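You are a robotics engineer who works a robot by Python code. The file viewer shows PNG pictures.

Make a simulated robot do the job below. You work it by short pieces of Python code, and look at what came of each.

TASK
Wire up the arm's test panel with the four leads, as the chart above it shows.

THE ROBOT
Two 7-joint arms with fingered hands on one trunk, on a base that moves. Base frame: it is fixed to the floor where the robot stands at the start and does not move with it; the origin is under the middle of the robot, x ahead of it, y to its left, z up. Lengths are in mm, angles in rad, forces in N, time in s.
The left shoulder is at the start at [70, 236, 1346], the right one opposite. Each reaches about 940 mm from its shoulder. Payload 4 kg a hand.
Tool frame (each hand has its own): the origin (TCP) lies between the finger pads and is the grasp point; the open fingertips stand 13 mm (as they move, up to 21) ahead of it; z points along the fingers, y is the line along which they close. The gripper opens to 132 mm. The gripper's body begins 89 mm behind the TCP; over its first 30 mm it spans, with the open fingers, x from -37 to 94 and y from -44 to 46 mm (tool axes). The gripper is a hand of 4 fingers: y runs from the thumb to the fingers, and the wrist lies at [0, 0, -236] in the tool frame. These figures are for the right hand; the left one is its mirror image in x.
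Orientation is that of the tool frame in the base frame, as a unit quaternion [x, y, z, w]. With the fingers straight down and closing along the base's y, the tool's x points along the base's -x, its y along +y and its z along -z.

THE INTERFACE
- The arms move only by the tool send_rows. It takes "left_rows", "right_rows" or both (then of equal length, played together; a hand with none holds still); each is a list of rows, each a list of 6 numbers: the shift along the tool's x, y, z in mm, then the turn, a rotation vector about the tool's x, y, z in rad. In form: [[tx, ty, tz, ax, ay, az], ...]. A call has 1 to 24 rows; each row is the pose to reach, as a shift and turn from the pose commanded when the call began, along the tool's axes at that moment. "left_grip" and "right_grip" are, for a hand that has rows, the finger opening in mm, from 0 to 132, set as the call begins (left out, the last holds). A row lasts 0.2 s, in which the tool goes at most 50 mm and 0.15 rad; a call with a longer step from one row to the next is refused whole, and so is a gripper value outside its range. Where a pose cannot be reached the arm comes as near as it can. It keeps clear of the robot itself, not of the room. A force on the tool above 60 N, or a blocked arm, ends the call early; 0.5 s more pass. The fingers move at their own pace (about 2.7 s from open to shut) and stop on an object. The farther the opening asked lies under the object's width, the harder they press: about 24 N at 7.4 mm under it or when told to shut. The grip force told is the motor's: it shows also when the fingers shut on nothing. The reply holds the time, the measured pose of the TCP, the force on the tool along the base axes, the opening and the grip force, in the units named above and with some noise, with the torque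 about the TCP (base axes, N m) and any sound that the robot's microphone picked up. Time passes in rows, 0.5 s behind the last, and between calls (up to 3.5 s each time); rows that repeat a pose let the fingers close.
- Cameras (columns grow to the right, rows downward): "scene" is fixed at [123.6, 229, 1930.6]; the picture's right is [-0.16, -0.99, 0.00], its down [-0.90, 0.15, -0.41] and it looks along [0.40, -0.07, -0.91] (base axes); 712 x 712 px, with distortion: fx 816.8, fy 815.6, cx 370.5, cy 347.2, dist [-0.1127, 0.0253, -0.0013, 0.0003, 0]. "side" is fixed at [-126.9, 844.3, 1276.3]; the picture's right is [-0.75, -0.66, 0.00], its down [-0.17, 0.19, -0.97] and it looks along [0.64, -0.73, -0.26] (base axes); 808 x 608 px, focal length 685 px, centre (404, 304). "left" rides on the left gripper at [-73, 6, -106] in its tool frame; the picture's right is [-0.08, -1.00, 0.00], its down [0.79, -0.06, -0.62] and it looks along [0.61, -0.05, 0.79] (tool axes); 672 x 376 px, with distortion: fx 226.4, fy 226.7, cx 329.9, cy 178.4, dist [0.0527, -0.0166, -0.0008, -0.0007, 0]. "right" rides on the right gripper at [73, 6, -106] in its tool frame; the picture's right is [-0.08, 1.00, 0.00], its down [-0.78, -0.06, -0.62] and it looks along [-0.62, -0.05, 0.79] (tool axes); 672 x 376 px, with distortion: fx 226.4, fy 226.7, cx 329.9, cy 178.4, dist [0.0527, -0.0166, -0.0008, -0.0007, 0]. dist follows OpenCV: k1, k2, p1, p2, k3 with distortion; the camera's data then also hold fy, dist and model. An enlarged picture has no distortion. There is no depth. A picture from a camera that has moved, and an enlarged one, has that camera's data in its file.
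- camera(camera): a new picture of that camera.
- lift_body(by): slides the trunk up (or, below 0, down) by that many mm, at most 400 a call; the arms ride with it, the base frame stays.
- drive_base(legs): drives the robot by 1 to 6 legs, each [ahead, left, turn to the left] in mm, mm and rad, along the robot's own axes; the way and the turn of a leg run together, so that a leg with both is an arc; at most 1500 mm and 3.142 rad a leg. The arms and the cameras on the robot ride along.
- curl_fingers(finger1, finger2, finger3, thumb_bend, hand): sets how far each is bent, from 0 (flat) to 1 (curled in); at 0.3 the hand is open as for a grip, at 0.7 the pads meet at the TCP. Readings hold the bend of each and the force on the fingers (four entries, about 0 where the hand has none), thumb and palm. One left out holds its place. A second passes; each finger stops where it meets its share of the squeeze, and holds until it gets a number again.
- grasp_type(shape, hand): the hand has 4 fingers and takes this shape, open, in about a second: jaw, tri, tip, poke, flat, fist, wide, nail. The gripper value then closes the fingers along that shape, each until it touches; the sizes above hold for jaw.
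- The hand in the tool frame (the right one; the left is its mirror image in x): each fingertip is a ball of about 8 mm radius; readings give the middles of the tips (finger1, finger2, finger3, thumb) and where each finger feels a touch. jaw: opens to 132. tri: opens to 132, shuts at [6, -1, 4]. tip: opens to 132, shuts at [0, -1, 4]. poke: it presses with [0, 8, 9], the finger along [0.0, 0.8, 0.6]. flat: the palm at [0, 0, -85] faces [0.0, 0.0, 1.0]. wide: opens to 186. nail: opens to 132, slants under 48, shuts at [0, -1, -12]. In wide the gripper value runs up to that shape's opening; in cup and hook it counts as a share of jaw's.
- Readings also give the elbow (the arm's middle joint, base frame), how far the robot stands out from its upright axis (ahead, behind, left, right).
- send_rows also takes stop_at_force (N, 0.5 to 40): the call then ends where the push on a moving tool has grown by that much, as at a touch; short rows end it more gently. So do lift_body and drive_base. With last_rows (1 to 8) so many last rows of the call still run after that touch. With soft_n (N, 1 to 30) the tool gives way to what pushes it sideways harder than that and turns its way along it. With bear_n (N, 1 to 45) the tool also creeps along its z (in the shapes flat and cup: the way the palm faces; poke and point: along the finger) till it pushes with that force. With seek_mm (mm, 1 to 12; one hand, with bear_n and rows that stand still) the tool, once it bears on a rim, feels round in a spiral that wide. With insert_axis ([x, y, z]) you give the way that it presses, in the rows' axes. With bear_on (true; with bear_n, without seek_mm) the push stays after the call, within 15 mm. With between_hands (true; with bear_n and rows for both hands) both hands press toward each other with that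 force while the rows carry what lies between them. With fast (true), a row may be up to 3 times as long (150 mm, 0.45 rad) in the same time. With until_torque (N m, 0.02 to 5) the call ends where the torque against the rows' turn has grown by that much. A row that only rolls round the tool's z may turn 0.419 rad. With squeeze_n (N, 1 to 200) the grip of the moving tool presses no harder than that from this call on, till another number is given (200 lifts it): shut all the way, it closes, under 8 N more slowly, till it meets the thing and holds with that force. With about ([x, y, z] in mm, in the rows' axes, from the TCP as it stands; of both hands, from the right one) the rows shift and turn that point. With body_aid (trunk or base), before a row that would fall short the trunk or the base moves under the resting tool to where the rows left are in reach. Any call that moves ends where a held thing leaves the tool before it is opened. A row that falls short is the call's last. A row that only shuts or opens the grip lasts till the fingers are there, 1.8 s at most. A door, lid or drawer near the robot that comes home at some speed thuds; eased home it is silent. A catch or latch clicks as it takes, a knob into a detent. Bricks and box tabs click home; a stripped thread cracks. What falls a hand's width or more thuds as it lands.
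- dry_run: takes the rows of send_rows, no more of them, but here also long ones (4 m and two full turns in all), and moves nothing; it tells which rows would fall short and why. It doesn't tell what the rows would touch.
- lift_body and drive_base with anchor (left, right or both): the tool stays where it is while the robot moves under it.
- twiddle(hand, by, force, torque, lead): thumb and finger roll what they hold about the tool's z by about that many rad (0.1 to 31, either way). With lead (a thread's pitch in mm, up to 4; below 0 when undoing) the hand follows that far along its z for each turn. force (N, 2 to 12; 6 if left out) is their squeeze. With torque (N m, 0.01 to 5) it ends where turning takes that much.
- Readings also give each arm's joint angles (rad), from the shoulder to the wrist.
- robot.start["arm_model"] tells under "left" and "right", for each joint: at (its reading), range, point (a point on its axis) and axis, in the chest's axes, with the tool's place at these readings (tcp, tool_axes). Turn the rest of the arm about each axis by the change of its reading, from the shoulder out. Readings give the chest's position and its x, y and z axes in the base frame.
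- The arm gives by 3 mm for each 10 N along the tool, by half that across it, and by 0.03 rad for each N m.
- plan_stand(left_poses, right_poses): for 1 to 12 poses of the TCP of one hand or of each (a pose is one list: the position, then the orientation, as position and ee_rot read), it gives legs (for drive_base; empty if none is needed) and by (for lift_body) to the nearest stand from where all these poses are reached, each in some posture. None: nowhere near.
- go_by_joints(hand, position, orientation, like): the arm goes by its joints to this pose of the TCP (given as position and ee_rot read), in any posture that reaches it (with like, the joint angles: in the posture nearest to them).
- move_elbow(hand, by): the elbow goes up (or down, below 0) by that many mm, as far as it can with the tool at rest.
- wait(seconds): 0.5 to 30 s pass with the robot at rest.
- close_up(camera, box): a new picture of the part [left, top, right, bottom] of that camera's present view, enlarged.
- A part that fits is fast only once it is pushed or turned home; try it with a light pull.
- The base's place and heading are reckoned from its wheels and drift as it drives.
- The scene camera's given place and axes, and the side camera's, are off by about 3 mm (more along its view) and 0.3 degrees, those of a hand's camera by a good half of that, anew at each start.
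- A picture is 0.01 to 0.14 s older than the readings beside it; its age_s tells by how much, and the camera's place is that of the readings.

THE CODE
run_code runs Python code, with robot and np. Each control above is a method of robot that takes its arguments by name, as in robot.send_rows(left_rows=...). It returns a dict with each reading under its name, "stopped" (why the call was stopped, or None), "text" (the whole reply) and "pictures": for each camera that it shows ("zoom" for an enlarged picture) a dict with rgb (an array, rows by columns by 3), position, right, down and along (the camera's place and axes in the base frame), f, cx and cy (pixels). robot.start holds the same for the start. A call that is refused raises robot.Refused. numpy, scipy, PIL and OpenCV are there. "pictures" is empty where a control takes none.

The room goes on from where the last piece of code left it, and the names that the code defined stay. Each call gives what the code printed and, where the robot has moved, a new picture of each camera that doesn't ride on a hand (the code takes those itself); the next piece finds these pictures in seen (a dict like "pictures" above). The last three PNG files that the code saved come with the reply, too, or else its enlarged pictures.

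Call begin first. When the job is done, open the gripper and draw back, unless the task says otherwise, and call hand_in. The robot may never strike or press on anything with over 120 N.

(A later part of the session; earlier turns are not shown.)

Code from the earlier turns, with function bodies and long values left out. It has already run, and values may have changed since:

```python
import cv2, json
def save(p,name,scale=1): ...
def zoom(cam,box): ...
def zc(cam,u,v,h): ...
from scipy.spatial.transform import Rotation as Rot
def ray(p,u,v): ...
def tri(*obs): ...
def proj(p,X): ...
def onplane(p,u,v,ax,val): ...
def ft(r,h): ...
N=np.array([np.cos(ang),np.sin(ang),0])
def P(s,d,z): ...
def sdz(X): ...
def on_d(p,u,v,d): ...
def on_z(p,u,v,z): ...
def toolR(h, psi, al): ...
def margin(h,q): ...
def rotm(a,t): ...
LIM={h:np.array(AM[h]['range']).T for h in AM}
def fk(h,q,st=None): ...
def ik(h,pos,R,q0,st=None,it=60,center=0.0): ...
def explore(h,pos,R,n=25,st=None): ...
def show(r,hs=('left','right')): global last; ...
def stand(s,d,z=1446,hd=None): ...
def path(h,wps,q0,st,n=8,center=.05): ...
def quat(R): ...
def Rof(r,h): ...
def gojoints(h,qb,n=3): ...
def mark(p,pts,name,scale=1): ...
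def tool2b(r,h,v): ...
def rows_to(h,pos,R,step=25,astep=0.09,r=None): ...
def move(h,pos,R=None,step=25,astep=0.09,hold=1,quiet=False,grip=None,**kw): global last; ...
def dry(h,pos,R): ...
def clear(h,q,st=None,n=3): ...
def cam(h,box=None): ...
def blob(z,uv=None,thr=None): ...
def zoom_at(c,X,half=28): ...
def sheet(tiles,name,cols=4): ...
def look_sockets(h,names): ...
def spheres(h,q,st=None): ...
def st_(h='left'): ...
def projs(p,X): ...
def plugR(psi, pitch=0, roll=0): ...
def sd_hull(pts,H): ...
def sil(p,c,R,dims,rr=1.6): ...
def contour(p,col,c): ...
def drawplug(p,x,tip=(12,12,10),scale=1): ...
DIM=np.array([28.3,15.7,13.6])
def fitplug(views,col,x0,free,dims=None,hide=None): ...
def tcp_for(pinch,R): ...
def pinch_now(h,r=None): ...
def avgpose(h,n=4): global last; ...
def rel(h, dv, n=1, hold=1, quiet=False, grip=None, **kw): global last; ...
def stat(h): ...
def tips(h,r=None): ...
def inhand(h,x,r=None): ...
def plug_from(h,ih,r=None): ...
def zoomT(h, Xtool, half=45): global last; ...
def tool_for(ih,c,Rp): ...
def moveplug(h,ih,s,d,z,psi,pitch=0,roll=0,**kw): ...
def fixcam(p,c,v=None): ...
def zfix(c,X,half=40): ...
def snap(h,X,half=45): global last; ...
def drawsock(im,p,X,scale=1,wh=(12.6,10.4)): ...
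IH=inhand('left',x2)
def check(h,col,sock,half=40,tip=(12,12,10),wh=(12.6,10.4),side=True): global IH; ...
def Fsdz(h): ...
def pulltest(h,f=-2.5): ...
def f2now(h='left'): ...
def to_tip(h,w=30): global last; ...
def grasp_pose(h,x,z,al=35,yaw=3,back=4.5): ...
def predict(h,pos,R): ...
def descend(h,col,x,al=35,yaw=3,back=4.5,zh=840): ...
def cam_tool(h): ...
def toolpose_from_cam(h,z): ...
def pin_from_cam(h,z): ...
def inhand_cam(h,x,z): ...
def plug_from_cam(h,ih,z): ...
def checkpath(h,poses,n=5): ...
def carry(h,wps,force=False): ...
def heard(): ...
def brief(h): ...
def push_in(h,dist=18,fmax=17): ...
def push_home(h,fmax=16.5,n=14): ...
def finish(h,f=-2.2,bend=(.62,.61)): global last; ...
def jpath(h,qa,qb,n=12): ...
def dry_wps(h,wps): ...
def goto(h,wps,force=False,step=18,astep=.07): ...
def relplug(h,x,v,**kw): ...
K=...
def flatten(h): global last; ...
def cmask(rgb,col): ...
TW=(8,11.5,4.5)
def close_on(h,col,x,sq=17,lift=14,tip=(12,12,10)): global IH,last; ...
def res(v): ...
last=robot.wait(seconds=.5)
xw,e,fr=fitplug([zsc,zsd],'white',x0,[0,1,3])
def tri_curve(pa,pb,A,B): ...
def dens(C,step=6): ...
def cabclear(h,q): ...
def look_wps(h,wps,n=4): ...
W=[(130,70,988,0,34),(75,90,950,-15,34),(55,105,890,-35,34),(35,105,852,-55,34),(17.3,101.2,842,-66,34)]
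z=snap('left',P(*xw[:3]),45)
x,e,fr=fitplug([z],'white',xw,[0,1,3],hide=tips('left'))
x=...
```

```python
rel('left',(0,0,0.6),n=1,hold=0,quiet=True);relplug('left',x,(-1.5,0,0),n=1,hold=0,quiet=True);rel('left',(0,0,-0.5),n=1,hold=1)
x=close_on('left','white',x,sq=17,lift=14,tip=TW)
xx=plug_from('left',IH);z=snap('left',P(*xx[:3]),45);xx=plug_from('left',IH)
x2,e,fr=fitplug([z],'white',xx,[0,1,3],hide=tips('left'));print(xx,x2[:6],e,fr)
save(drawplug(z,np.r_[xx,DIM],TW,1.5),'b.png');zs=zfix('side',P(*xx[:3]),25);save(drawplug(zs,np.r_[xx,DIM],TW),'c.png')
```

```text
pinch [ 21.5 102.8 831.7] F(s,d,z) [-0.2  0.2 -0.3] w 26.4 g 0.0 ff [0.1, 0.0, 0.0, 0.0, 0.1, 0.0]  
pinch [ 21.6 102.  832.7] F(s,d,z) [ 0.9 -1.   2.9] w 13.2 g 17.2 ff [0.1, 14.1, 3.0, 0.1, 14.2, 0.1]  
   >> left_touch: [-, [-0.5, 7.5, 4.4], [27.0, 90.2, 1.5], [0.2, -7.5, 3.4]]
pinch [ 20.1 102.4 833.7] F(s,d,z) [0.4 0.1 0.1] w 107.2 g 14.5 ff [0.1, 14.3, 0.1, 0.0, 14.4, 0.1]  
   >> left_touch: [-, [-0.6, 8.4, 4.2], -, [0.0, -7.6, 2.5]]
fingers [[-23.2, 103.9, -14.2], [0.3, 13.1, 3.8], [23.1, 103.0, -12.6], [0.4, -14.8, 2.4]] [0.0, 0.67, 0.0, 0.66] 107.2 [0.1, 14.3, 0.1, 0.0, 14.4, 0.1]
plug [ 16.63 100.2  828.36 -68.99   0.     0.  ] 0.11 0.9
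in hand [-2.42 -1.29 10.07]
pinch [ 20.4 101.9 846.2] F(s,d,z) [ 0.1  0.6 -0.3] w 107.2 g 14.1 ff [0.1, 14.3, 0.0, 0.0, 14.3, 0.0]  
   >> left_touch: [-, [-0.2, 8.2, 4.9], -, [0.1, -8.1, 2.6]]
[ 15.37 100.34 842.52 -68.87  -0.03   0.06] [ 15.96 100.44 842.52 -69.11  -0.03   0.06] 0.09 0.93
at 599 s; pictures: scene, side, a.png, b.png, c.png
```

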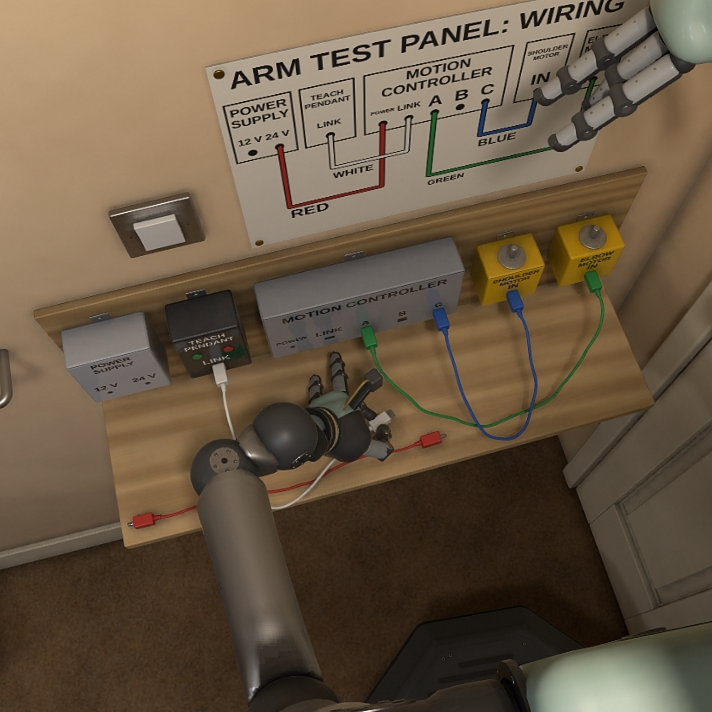

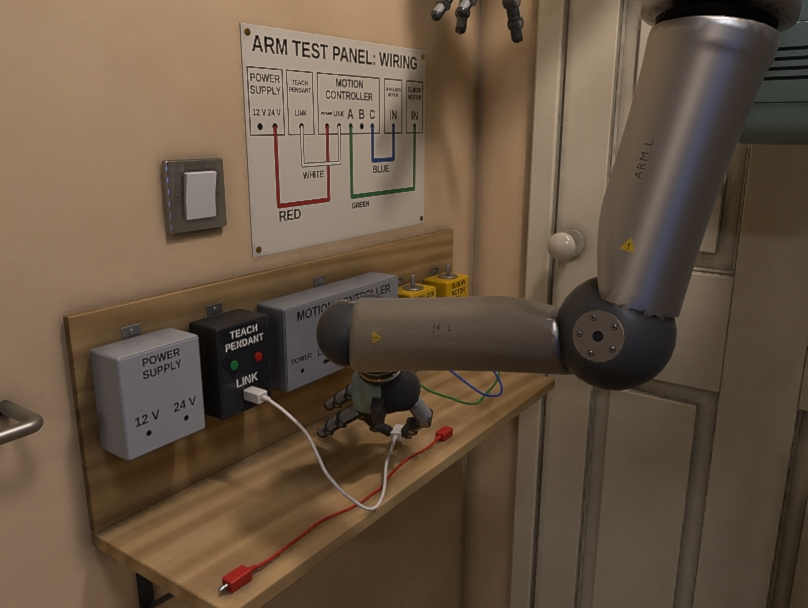

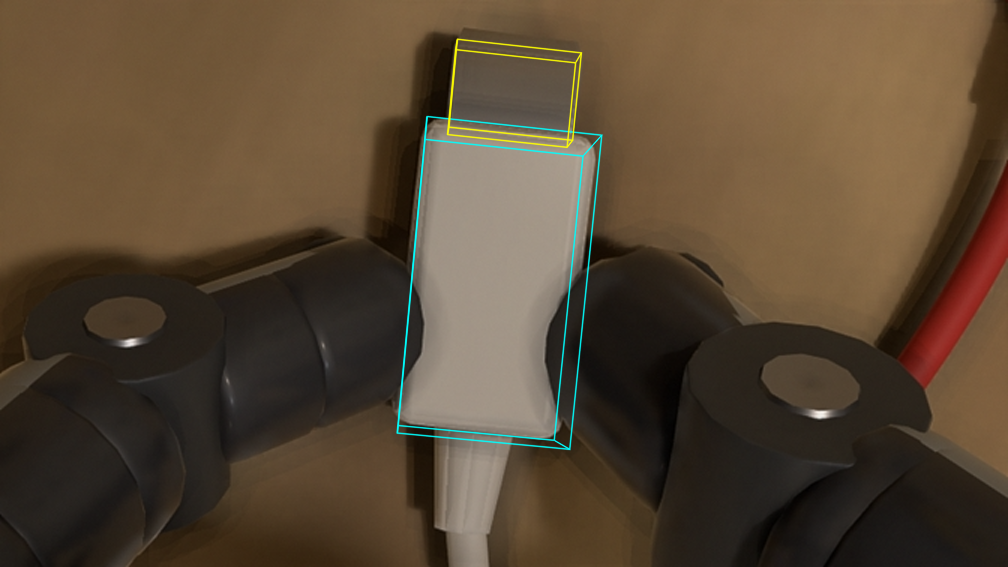

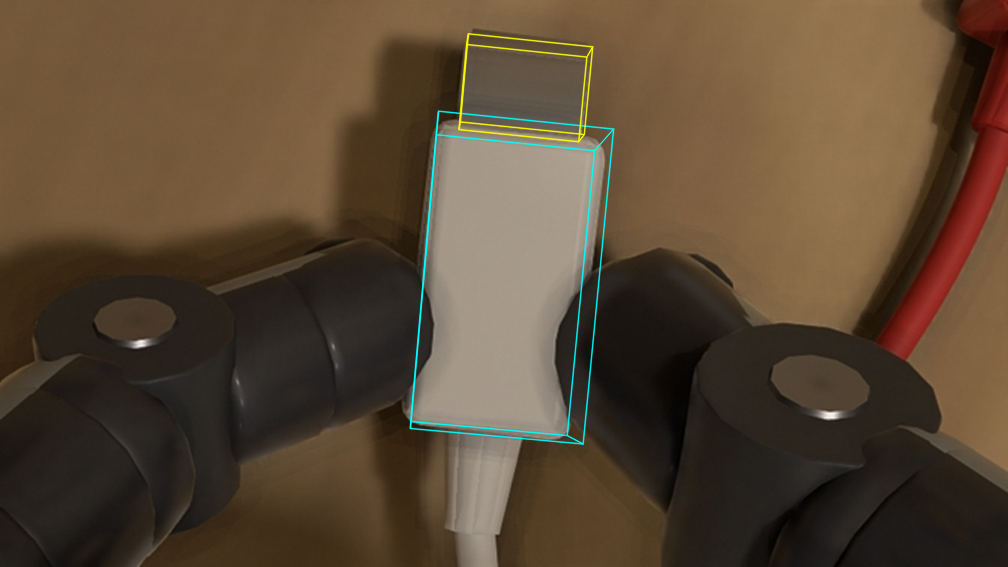

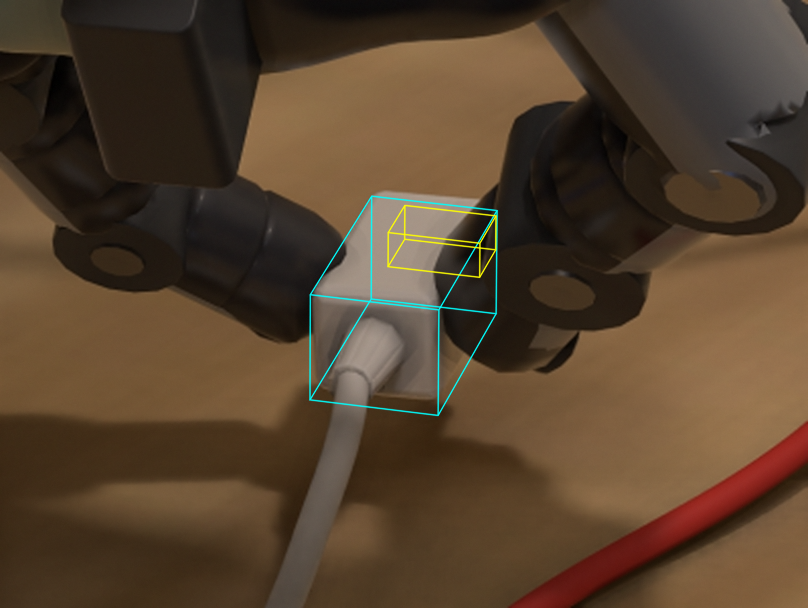

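```python
zs=zfix('side',P(*xx[:3]),25)
def boost(p,g=1.9):
    q=dict(p);q['rgb']=np.clip(255*(p['rgb']/255.)**.8*g*.8,0,255).astype(np.uint8);return q
ims=[]
for roll,dz in[(None,0),(0,1),(-4,1),(4,1)]:
    if roll is None: im=cv2.resize(boost(zs)['rgb'],None,fx=2,fy=2,interpolation=cv2.INTER_CUBIC)
    else:
        y=np.r_[xx,DIM];y[5]=roll;y[2]+=dz;im=drawplug(boost(zs),y,(.1,.1,.1),2)
    ims.append(im[340:880,560:1060])
save(np.vstack([np.hstack(ims[:2]),np.hstack(ims[2:])]),'a.png')
```

```text
at 599 s; pictures: a.png
```

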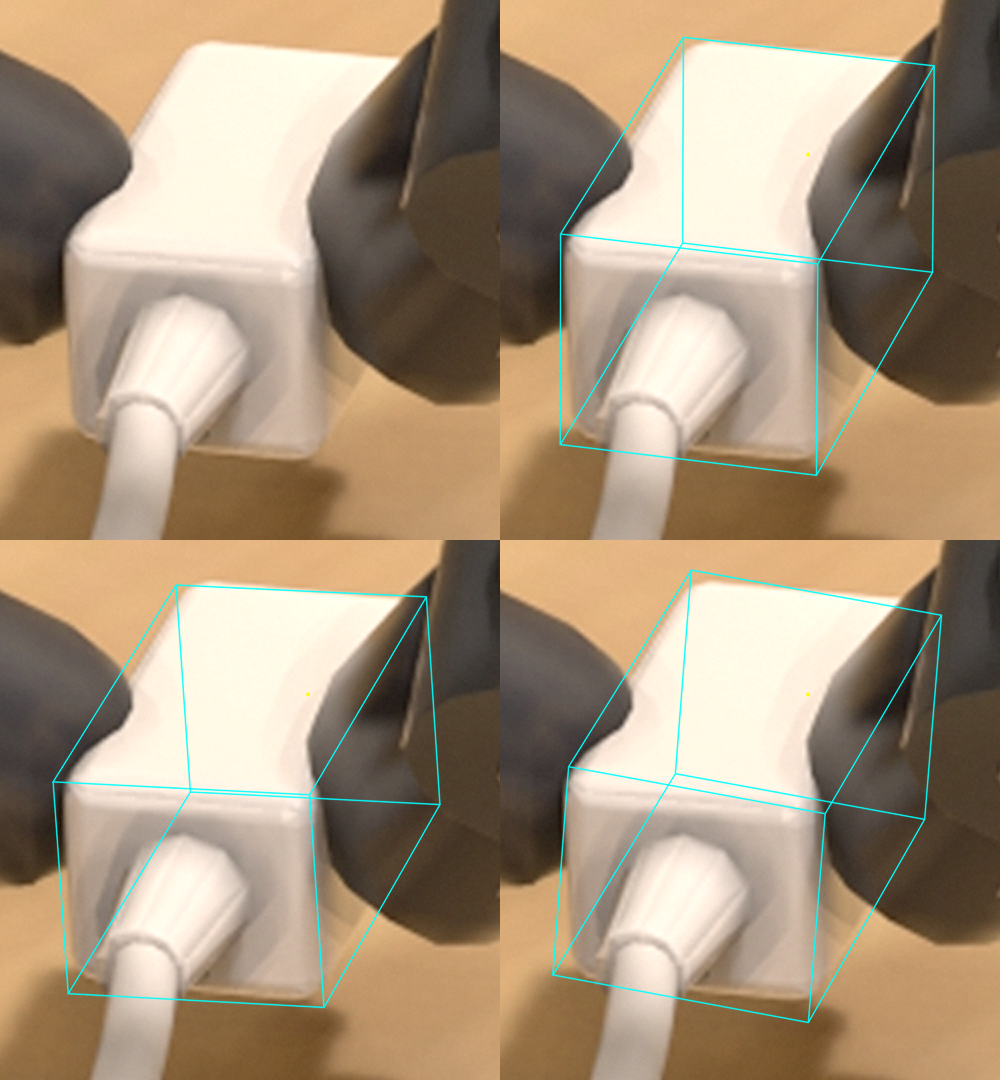

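```python
IH=(IH[0],IH[1]@Rot.from_euler('x',-2,degrees=True).as_matrix());print(plug_from('left',IH))
carry('left',[(38,103,856,-55),(60,103,890,-30),(72,85,940,-3),(60,55,946,0),(57,42,945.5,0)])
z,x2=check('left','white',K('LINK'),50,tip=TW,wh=(12.6,5.5));save(cam('left'),'c.png',1.5)
```

```text
[ 15.37 100.34 842.52 -68.87  -0.03  -1.94]
  path [ 45. 107. 863.] (22, 'spare', 'shelf') ikerr 0.0 margin 0.41
  path [ 65. 109. 897.] (27, 'spare', 'MC') ikerr 0.0 margin 0.42
  path [ 73.  93. 947.] (42, 'spare', 'plugTP') ikerr 0.0 margin 0.47
  path [ 61.  63. 953.] (43, 'spare', 'TP') ikerr 0.0 margin 0.55
  path [ 58.  50. 953.] (31, 'spare', 'TP') ikerr 0.0 margin 0.59
plug [ 39.2 103.4 856.9 -55.4   0.3  -0.1] q [-0.113, 0.134, 0.192, 1.658, -1.066, -0.838, 1.649] [(28, 'spare', 'MC'), (73, 'cam', 'plugA')] ff [0.0, 14.2, 0.1, 0.0, 14.3, 0.0]
plug [ 59.8 103.8 889.  -29.7   0.1   0.4] q [-0.293, 0.026, 0.127, 1.922, -0.564, -0.993, 1.658] [(43, 'spare', 'MC'), (88, 'cam', 'MC')] ff [0.1, 14.2, 0.1, 0.1, 14.3, 0.0]
plug [ 71.9  83.6 940.   -3.4  -0.4  -0.1] q [-0.211, 0.248, -0.346, 2.035, 0.421, -1.208, 1.644] [(49, 'spare', 'plugTP'), (78, 'cam', 'MC')] ff [0.0, 14.2, 0.0, 0.0, 14.3, 0.0]
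plug [ 59.5  53.8 945.4   0.3  -0.1   0.3] q [-0.066, 0.293, -0.489, 1.955, 0.595, -1.255, 1.665] [(44, 'spare', 'TP'), (59, 'cam', 'MC')] ff [0.0, 14.2, 0.0, 0.0, 14.3, 0.0]
plug [ 56.6  43.9 946.1  -0.3   0.4  -0. ] q [-0.058, 0.258, -0.45, 1.93, 0.55, -1.237, 1.655] [(32, 'spare', 'TP'), (52, 'cam', 'MC')] ff [0.0, 14.2, 0.0, 0.1, 14.4, 0.1]
Traceback (most recent call last):
  File "code98", line 3, in <module>
    z,x2=check('left','white',K('LINK'),50,tip=TW,wh=(12.6,5.5));save(cam('left'),'c.png',1.5)
         ~~~~~^^^^^^^^^^^^^^^^^^^^^^^^^^^^^^^^^^^^^^^^^^^^^^^^^^
  File "code32", line 8, in check
    x2,e,fr=fitplug([z],col,x,[0,1,3],hide=tips(h));print('pred',x,'\nfit ',x2[:6],e,fr)
            ~~~~~~~^^^^^^^^^^^^^^^^^^^^^^^^^^^^^^^^
  File "code25", line 6, in fitplug
    base=[contour(p,col,P(*x[:3])) for p in views]
          ~~~~~~~^^^^^^^^^^^^^^^^^
  File "code24", line 28, in contour
    i=np.bincount(lab[near&(lab>0)]).argmax()
ValueError: attempt to get argmax of an empty sequence
at 608 s; pictures: scene, side, 935_zoom.png
```

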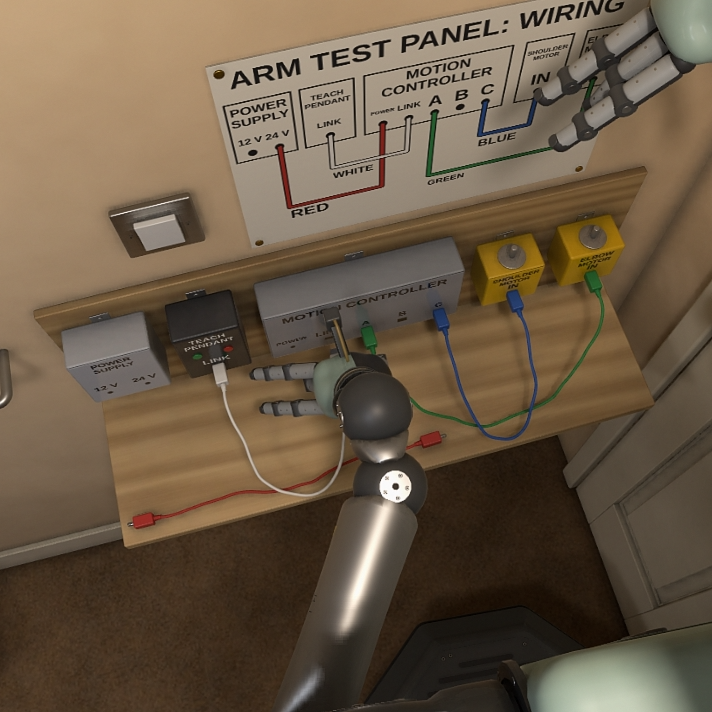

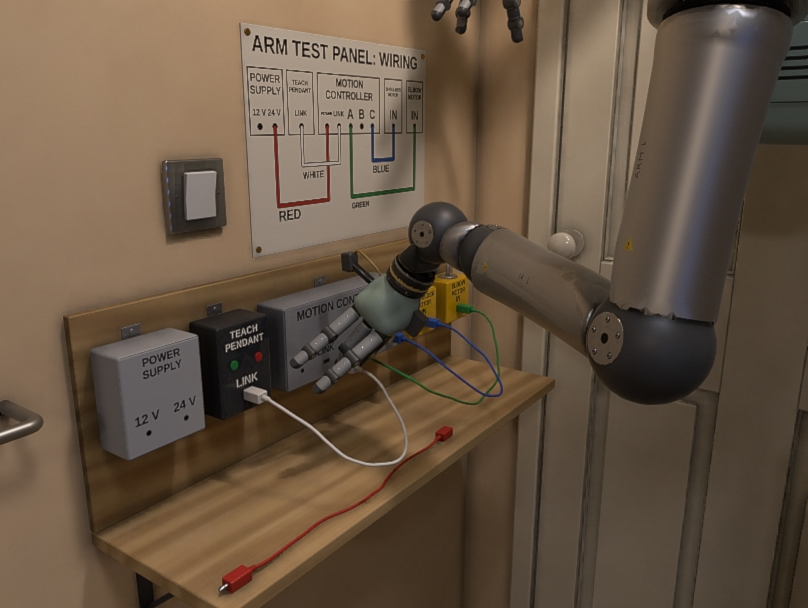

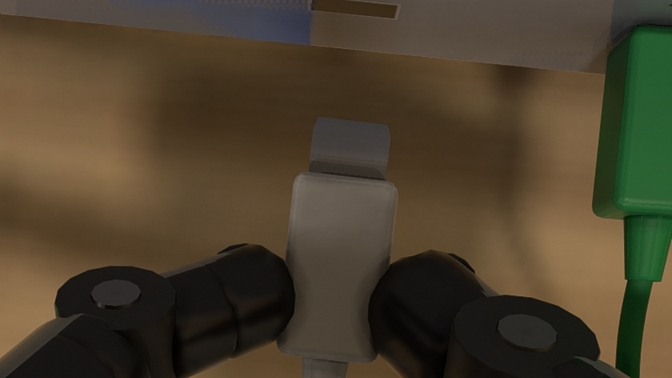

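```python
def check2(h,sock,half=50,tip=TW,wh=(12.6,5.5),side=True):
    x=plug_from(h,IH);z=snap(h,P(*x[:3])+14*N,half);T,R=toolpose_from_cam(h,z)
    c=T+R@IH[0];x=plug_from(h,IH);x[:3]=sdz(c);x2=np.r_[x,DIM];print('pred',x)
    save(drawsock(drawplug(boost(z,1.5),x2,tip,scale=1.5),z,sock,1.5,wh),'a.png');save(boost(z,1.5),'c.png',1.5)
    if side: zs=boost(zfix('side',P(*x[:3])+14*N,25),1.5);save(np.vstack([drawsock(drawplug(zs,x2,tip),zs,sock,1,wh)[130:480],zs['rgb'][130:480]]),'b.png')
    return z,x2
carry('left',[(57.2,29.5,945.3,0)])
z,x2=check2('left',K('LINK'))
```

```text
path [ 58.  37. 952.] (19, 'spare', 'TP') ikerr 0.0 margin 0.63
plug [ 58.1  29.  945.1   0.3  -0.1   0.2] q [-0.021, 0.232, -0.428, 1.887, 0.531, -1.248, 1.649] [(19, 'spare', 'TP'), (42, 'cam', 'MC')] ff [0.0, 14.2, 0.0, 0.1, 14.2, 0.1]
pred [ 56.64  29.18 946.05   0.24  -0.01   0.05]
at 609 s; pictures: scene, side, a.png, c.png, b.png
```

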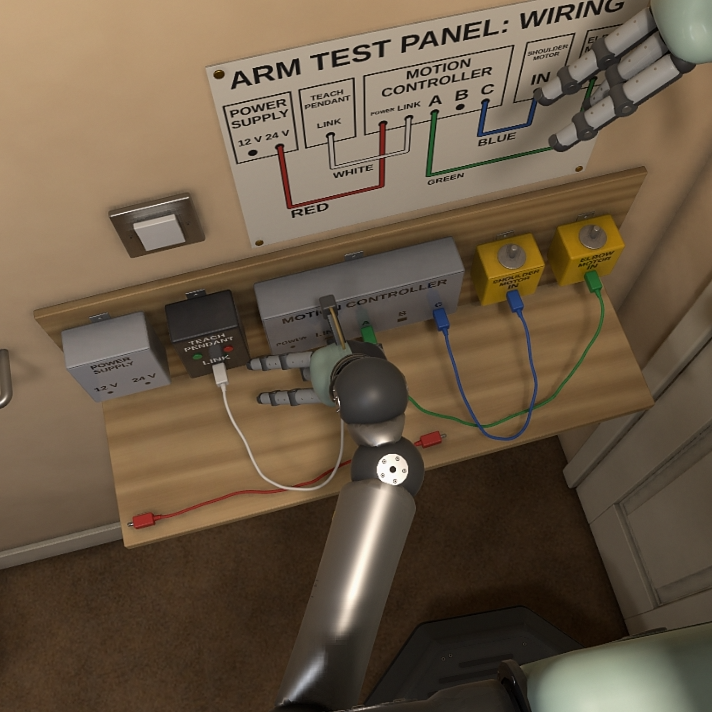

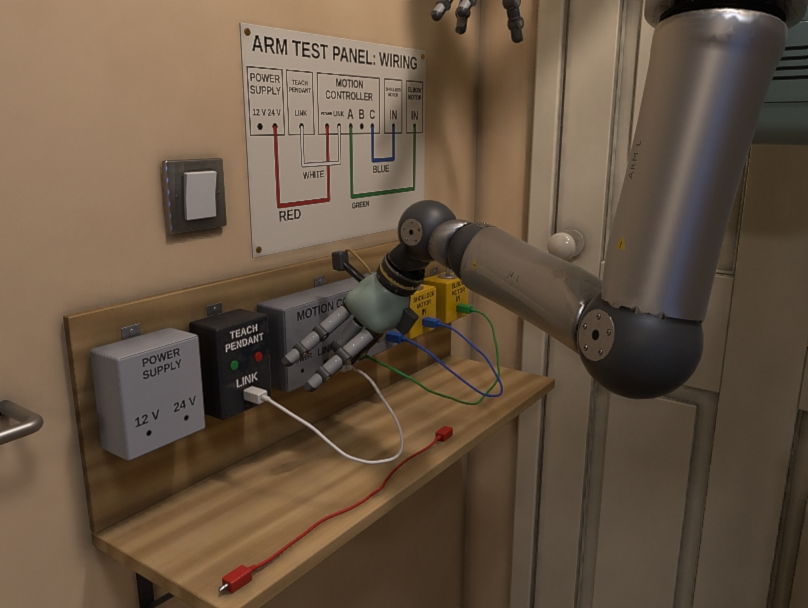

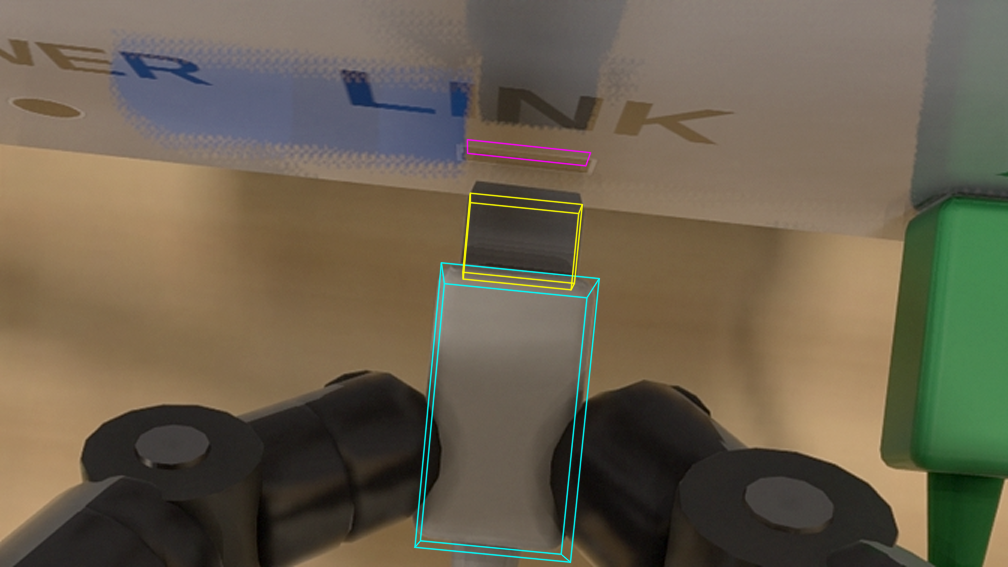

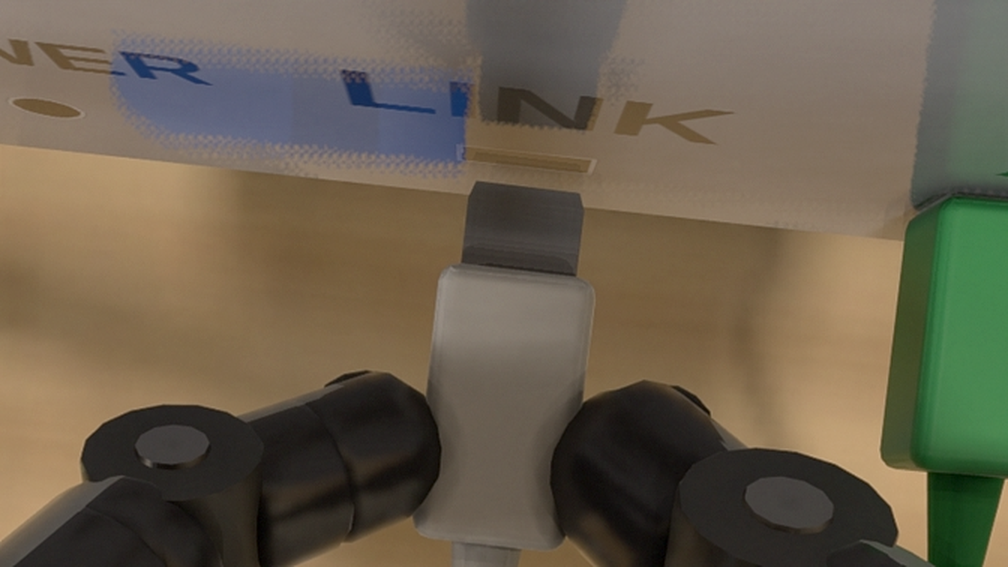

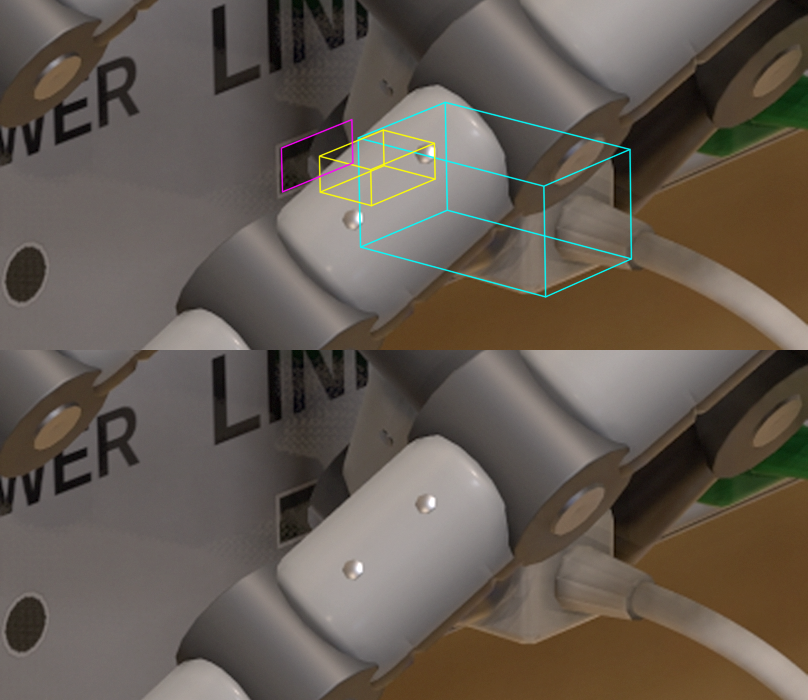

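```python
rel('left',(0.4,0,-0.2),n=1,hold=1,quiet=True)
push_in('left',15)
z,x2=check2('left',K('LINK'),side=False)
```

```text
plug [ 57.8  22.  944.1] F [-1.2  1.7 -0.7] ff [0.1, 14.9, 0.1, 0.0, 14.9] [] STOP
pred [ 57.37  21.03 946.02   0.14  -0.37   0.1 ]
at 613 s; pictures: scene, side, a.png, c.png
```

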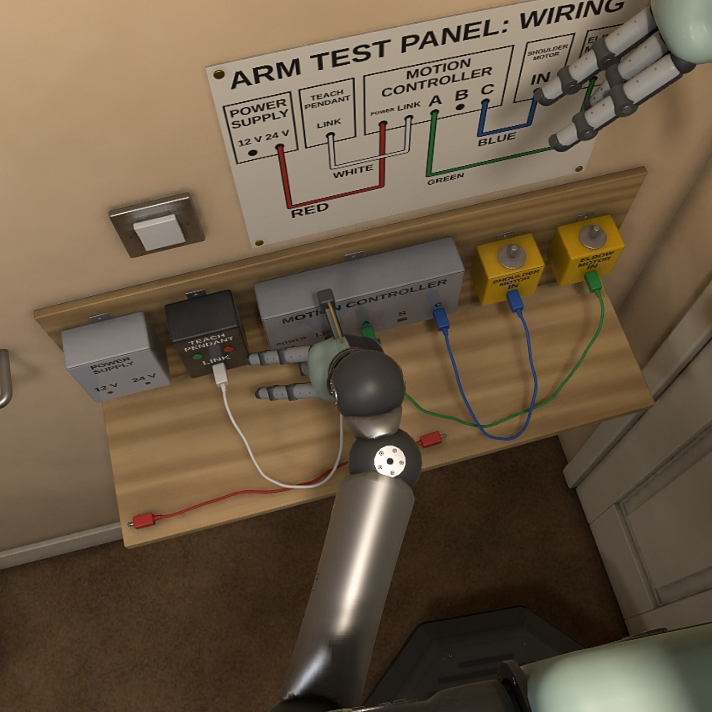

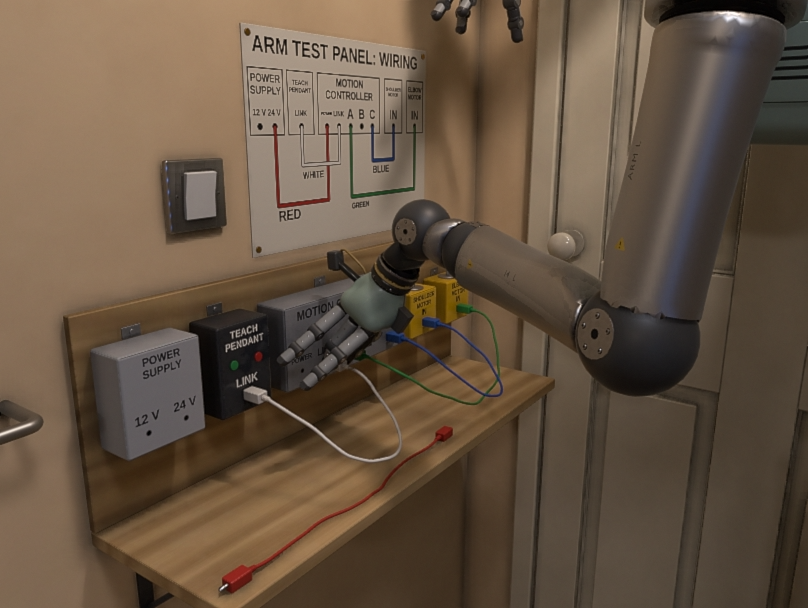

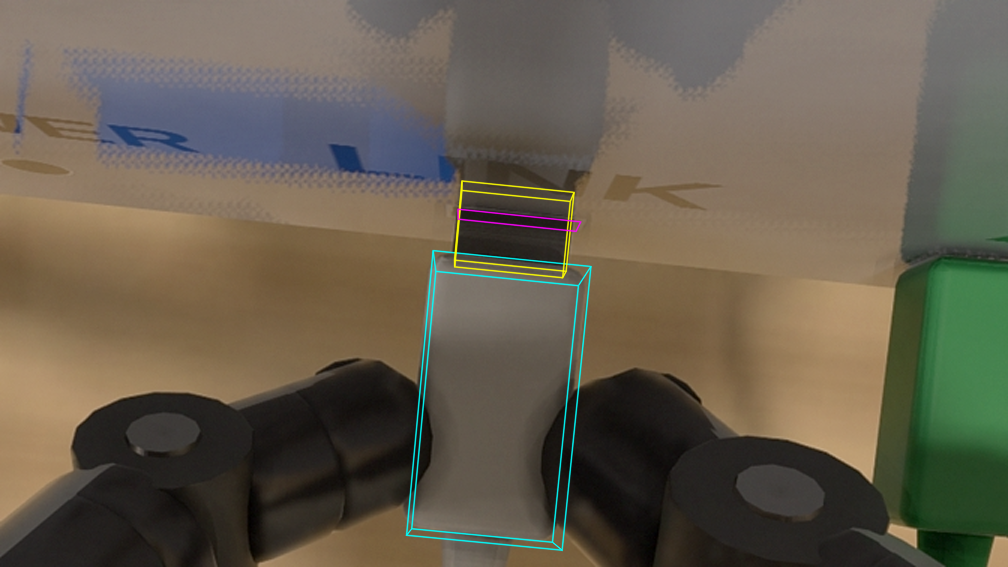

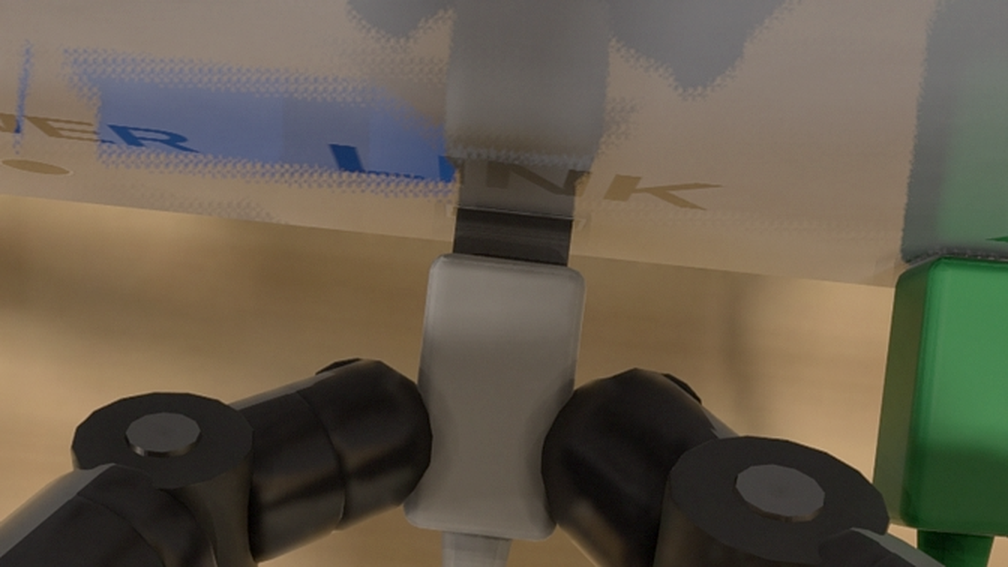

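```python
ok=push_home('left');print(ok)
z,x2=check2('left',K('LINK'),side=False)
```

```text
plug [ 57.9  21.9 944.2] F [-0.8  2.7 -0.3] ff [0.0, 14.7, 0.0, 0.1, 15.2] [] 
  plug [ 57.7  20.6 945.5] F [ 1.2  5.3 -0.1] ff [0.0, 15.1, 0.0, 0.0, 15.0] [] 
  plug [ 58.   20.3 945.6] F [-0.3  8.7  1.1] ff [0.0, 15.1, 0.0, 0.0, 15.6] [] 
  plug [ 58.3  20.2 944.8] F [0.4 8.8 0.7] ff [0.1, 15.3, 0.0, 0.0, 16.0] [] 
  plug [ 58.2  19.9 945.1] F [ 0.1 10.5  1.1] ff [0.0, 15.5, 0.0, 0.1, 16.0] [] 
  plug [ 58.6  20.2 943.3] F [-0.2 12.2  1.1] ff [0.0, 15.9, 0.0, 0.0, 16.3] [] 
  plug [ 57.9  15.2 944.3] F [0.1 8.8 1.7] ff [0.0, 15.8, 0.1, 0.0, 15.9] ['heard: snap'] 
  plug [ 58.7  15.8 945.1] F [0.1 8.6 1.4] ff [0.0, 15.8, 0.1, 0.1, 15.7] [] 
  plug [ 58.8  15.7 945. ] F [-1.4  9.6  0.9] ff [0.0, 15.5, 0.0, 0.0, 16.7] [] 
True
pred [ 57.27  14.26 945.85  -0.05  -0.16  -0.09]
at 620 s; pictures: scene, side, a.png, c.png
```

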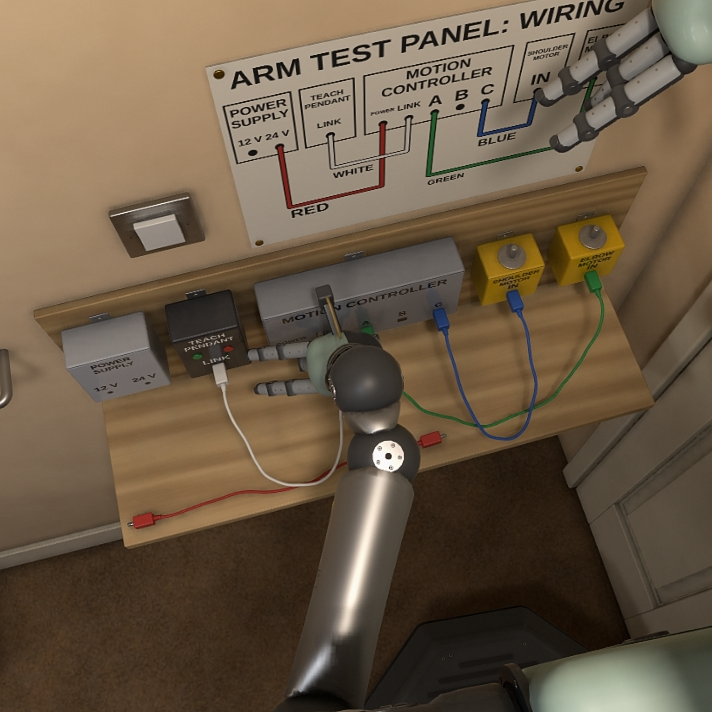

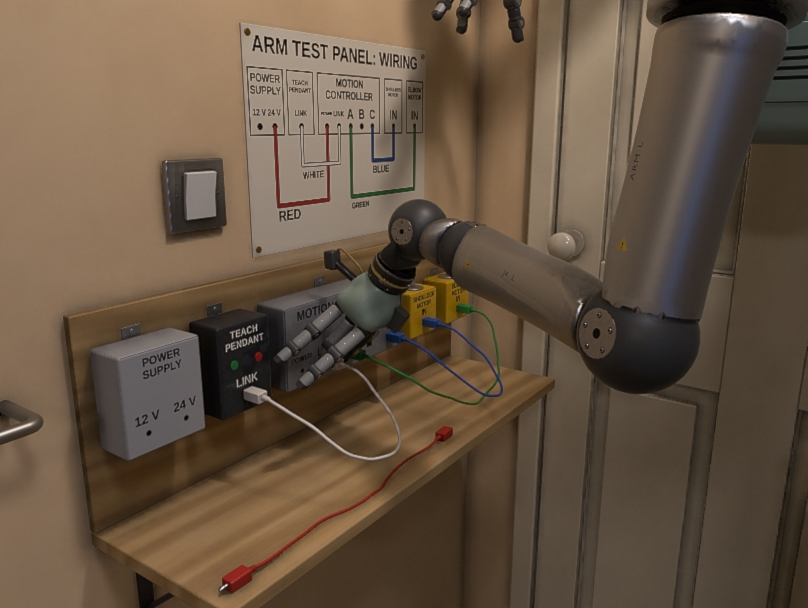

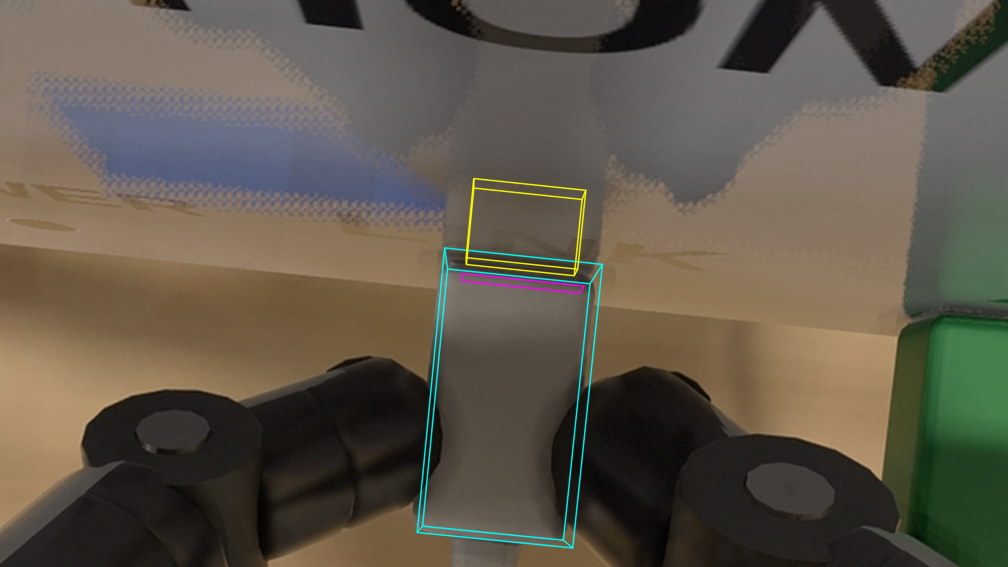

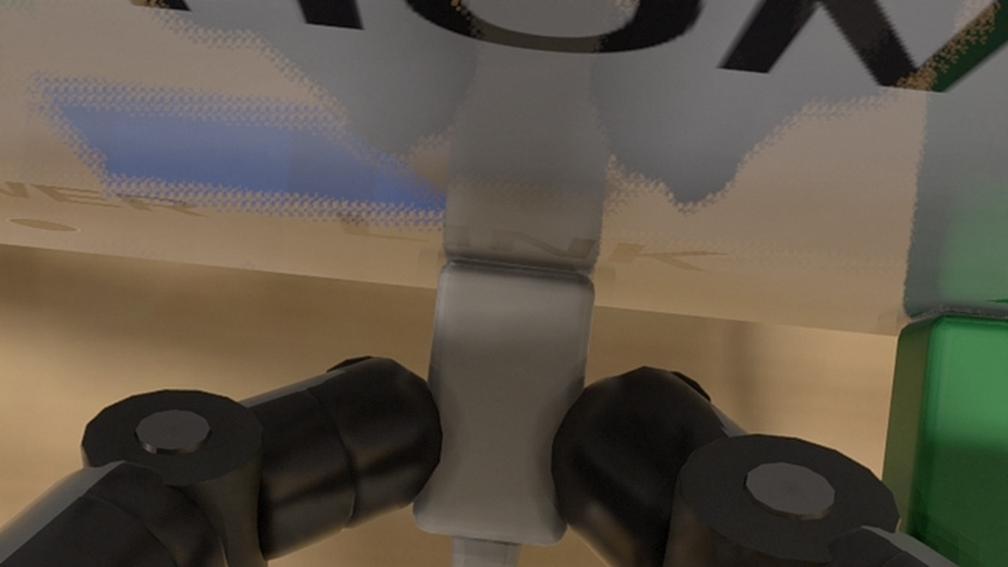

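```python
print(last['left_bend'])
finish('left',bend=(.62,.625))
save(cam('left'),'a.png',1.5)
zsc=zfix('scene',P(160,100,850),180);save(zsc,'b.png')
zsd=zfix('side',P(160,100,870),130);save(zsd,'c.png')
```

```text
[0.0, 0.67, 0.0, 0.66]
  plug [ 58.7  15.5 944.8] F [-1.3 12.5  1.7] ff [0.1, 15.6, 0.0, 0.0, 16.7] [] 
  plug [ 58.8  15.6 944.9] F [-0.9 10.2  2. ] ff [0.1, 15.5, 0.1, 0.0, 16.7] [] 
  plug [ 58.8  16.  945. ] F [-1.4  5.   0.6] ff [0.0, 15.4, 0.0, 0.0, 16.0] [] 
  plug [ 58.5  16.2 945.1] F [-0.9  0.1  1.4] ff [0.0, 14.5, 0.0, 0.1, 16.1] [] 
  plug [ 58.2  16.4 944.9] F [-0.3 -3.1  0.3] ff [0.0, 14.5, 0.0, 0.0, 15.0] [] 
  plug [ 58.3  16.1 945. ] F [-0.1  1.4  1.2] ff [0.0, 14.7, 0.0, 0.0, 15.3] [] 
pinch [ 58.2  21.2 949.4] F(s,d,z) [-0.5  0.2  0. ] w 117.5 g 0.1 ff [0.0, 0.0, 0.0, 0.0, 0.1, 0.0]  
pinch [ 59.2  34.3 978. ] F(s,d,z) [-0.8 -0.3  0.2] w 117.2 g 0.1 ff [0.0, 0.1, 0.0, 0.1, 0.1, 0.1]  
pinch [ 59.8  57.8 988.3] F(s,d,z) [-0.5 -1.1  0.1] w 117.2 g 0.1 ff [0.0, 0.1, 0.1, 0.0, 0.1, 0.0]
at 629 s; pictures: scene, side, a.png, b.png, c.png
```

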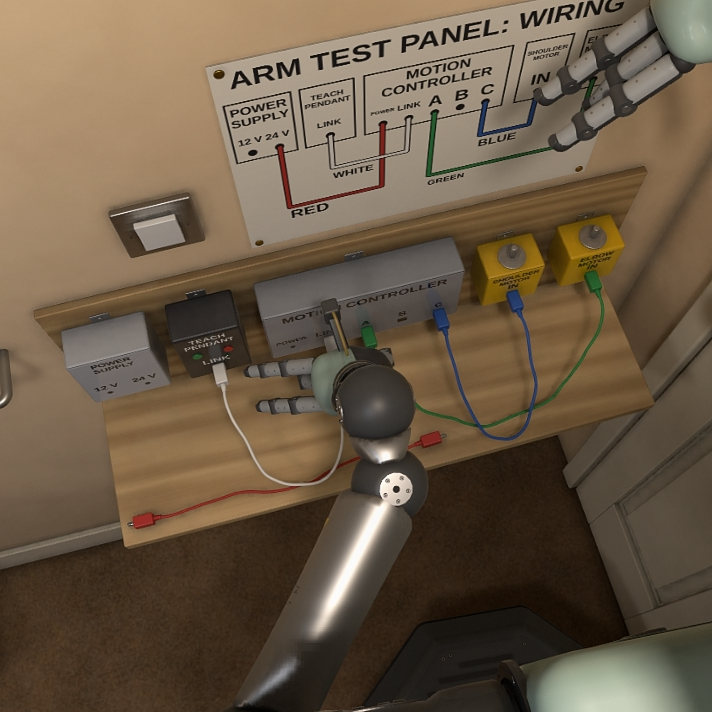

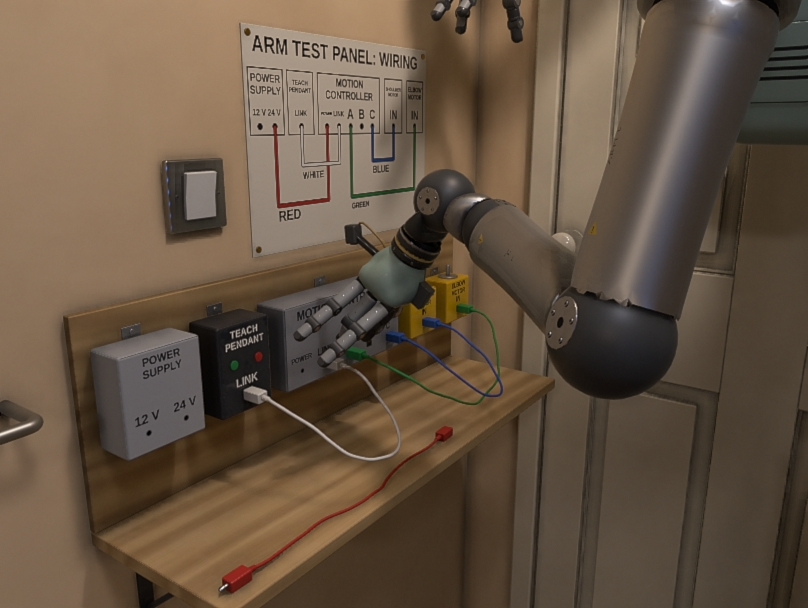

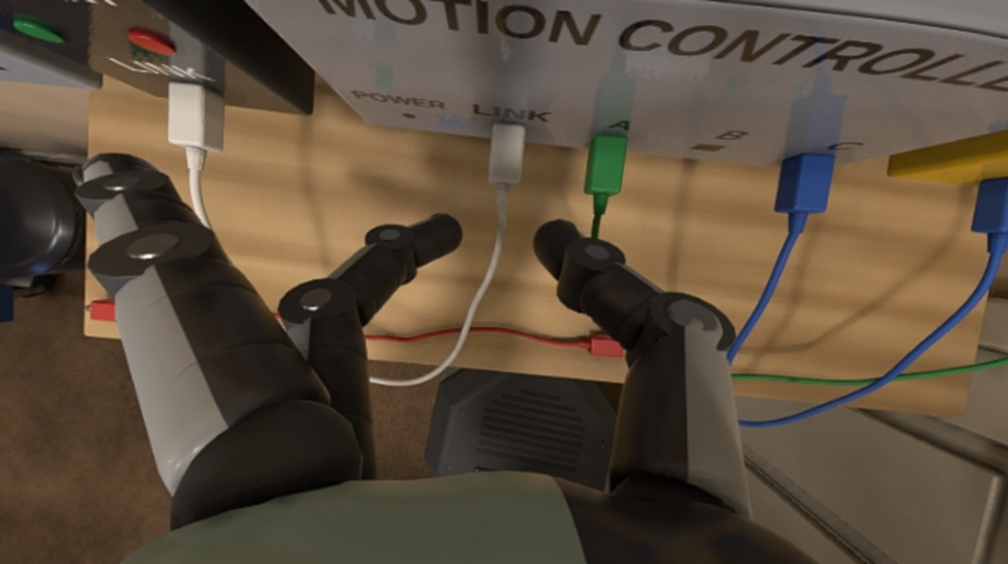

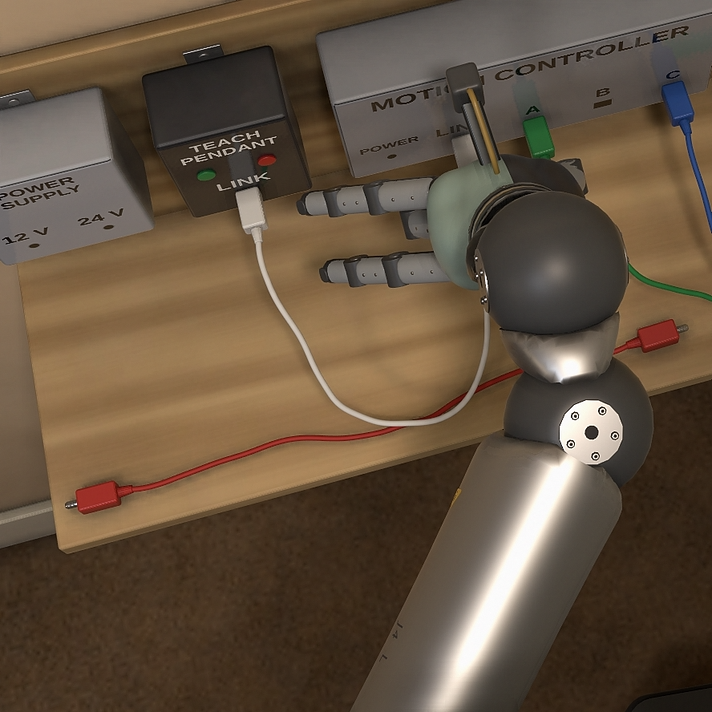

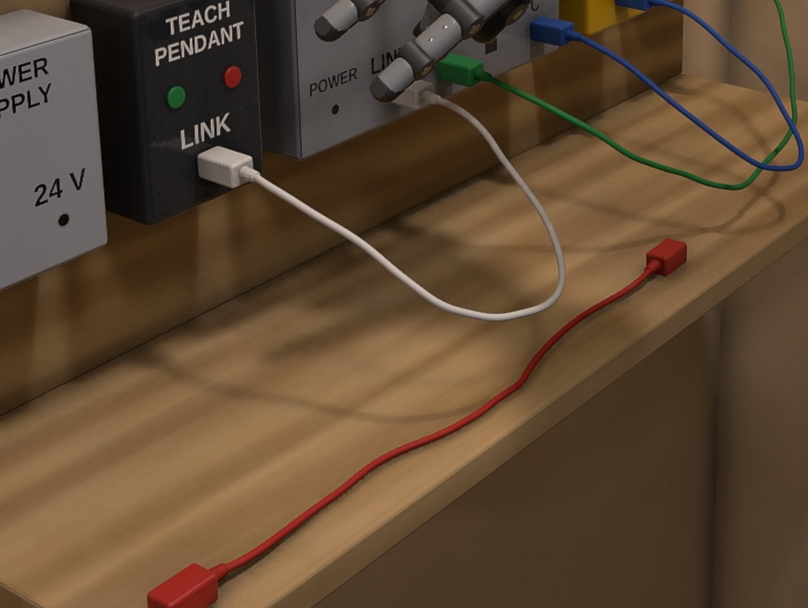

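```python
zs1=zfix('scene',P(364,146,828),30);zs2=zfix('side',P(364,146,828),30)
xr,e,fr=fitplug([zs1,zs2],'red',np.array([364,146,828.3,90,0,0]),[0,1,3]);print(xr,e,fr)
TR=(9.5,5.5,5.5)
save(np.hstack([drawplug(zs1,xr,TR)[150:550,150:550],drawplug(zs2,xr,TR)[100:500,200:600]]),'a.png')
Wc=tri_curve([(258,240),(275,295),(305,345),(335,400),(380,421),(430,420),(470,390),(485,335)],[(262,180),(310,212),(360,243),(400,280),(440,304),(500,317),(545,305),(561,275),(550,225),(520,180),(480,125),(445,102)],zsc,zsd);print(Wc.round())
print(LIM['left']);print('shoulder',sdz(fk('left',np.array(last['left_joint angles']))[2][1]))
print({k:v for k,v in last.items() if k not in('pictures','text') and not k.startswith(('left','right'))})
print(robot.start['arm_model']['left']['slides'])
```

```text
[362.53 148.1  828.3   89.26   0.     0.    28.3   15.7   13.6 ] 0.18 0.71
[[206.  38. 945.   7.]
 [204.  75. 934.   0.]
 [193. 107. 915.   1.]
 [183. 143. 894.   0.]
 [155. 182. 955.   0.]
 [125. 177. 909.   0.]
 [ 93. 154. 870.   0.]
 [ 75. 129. 904.   0.]]
[[-1.15 -0.4  -2.57  0.03 -1.47 -2.01 -3.  ]
 [ 2.97  2.57  2.57  2.51  1.47  2.01  3.  ]]
shoulder [ 136.84  513.23 1446.9 ]
{'stopped': None, 't': 629.0, 'trunk travel left (down, up)': [-925.0, 15.0], 'robot x, y, heading': [-7.6, 2.5, -0.001], 'stands out': [573.0, 288.0, 424.0, 353.0], 'chest position': [-2.7, 4.5, 1446.4], 'chest axes': [[1.0, 0.0011, -0.0028], [-0.0011, 1.0, -0.0005], [0.0028, 0.0005, 1.0]]}
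[False, False, False, False, False, False, False]
at 629 s; pictures: a.png
```

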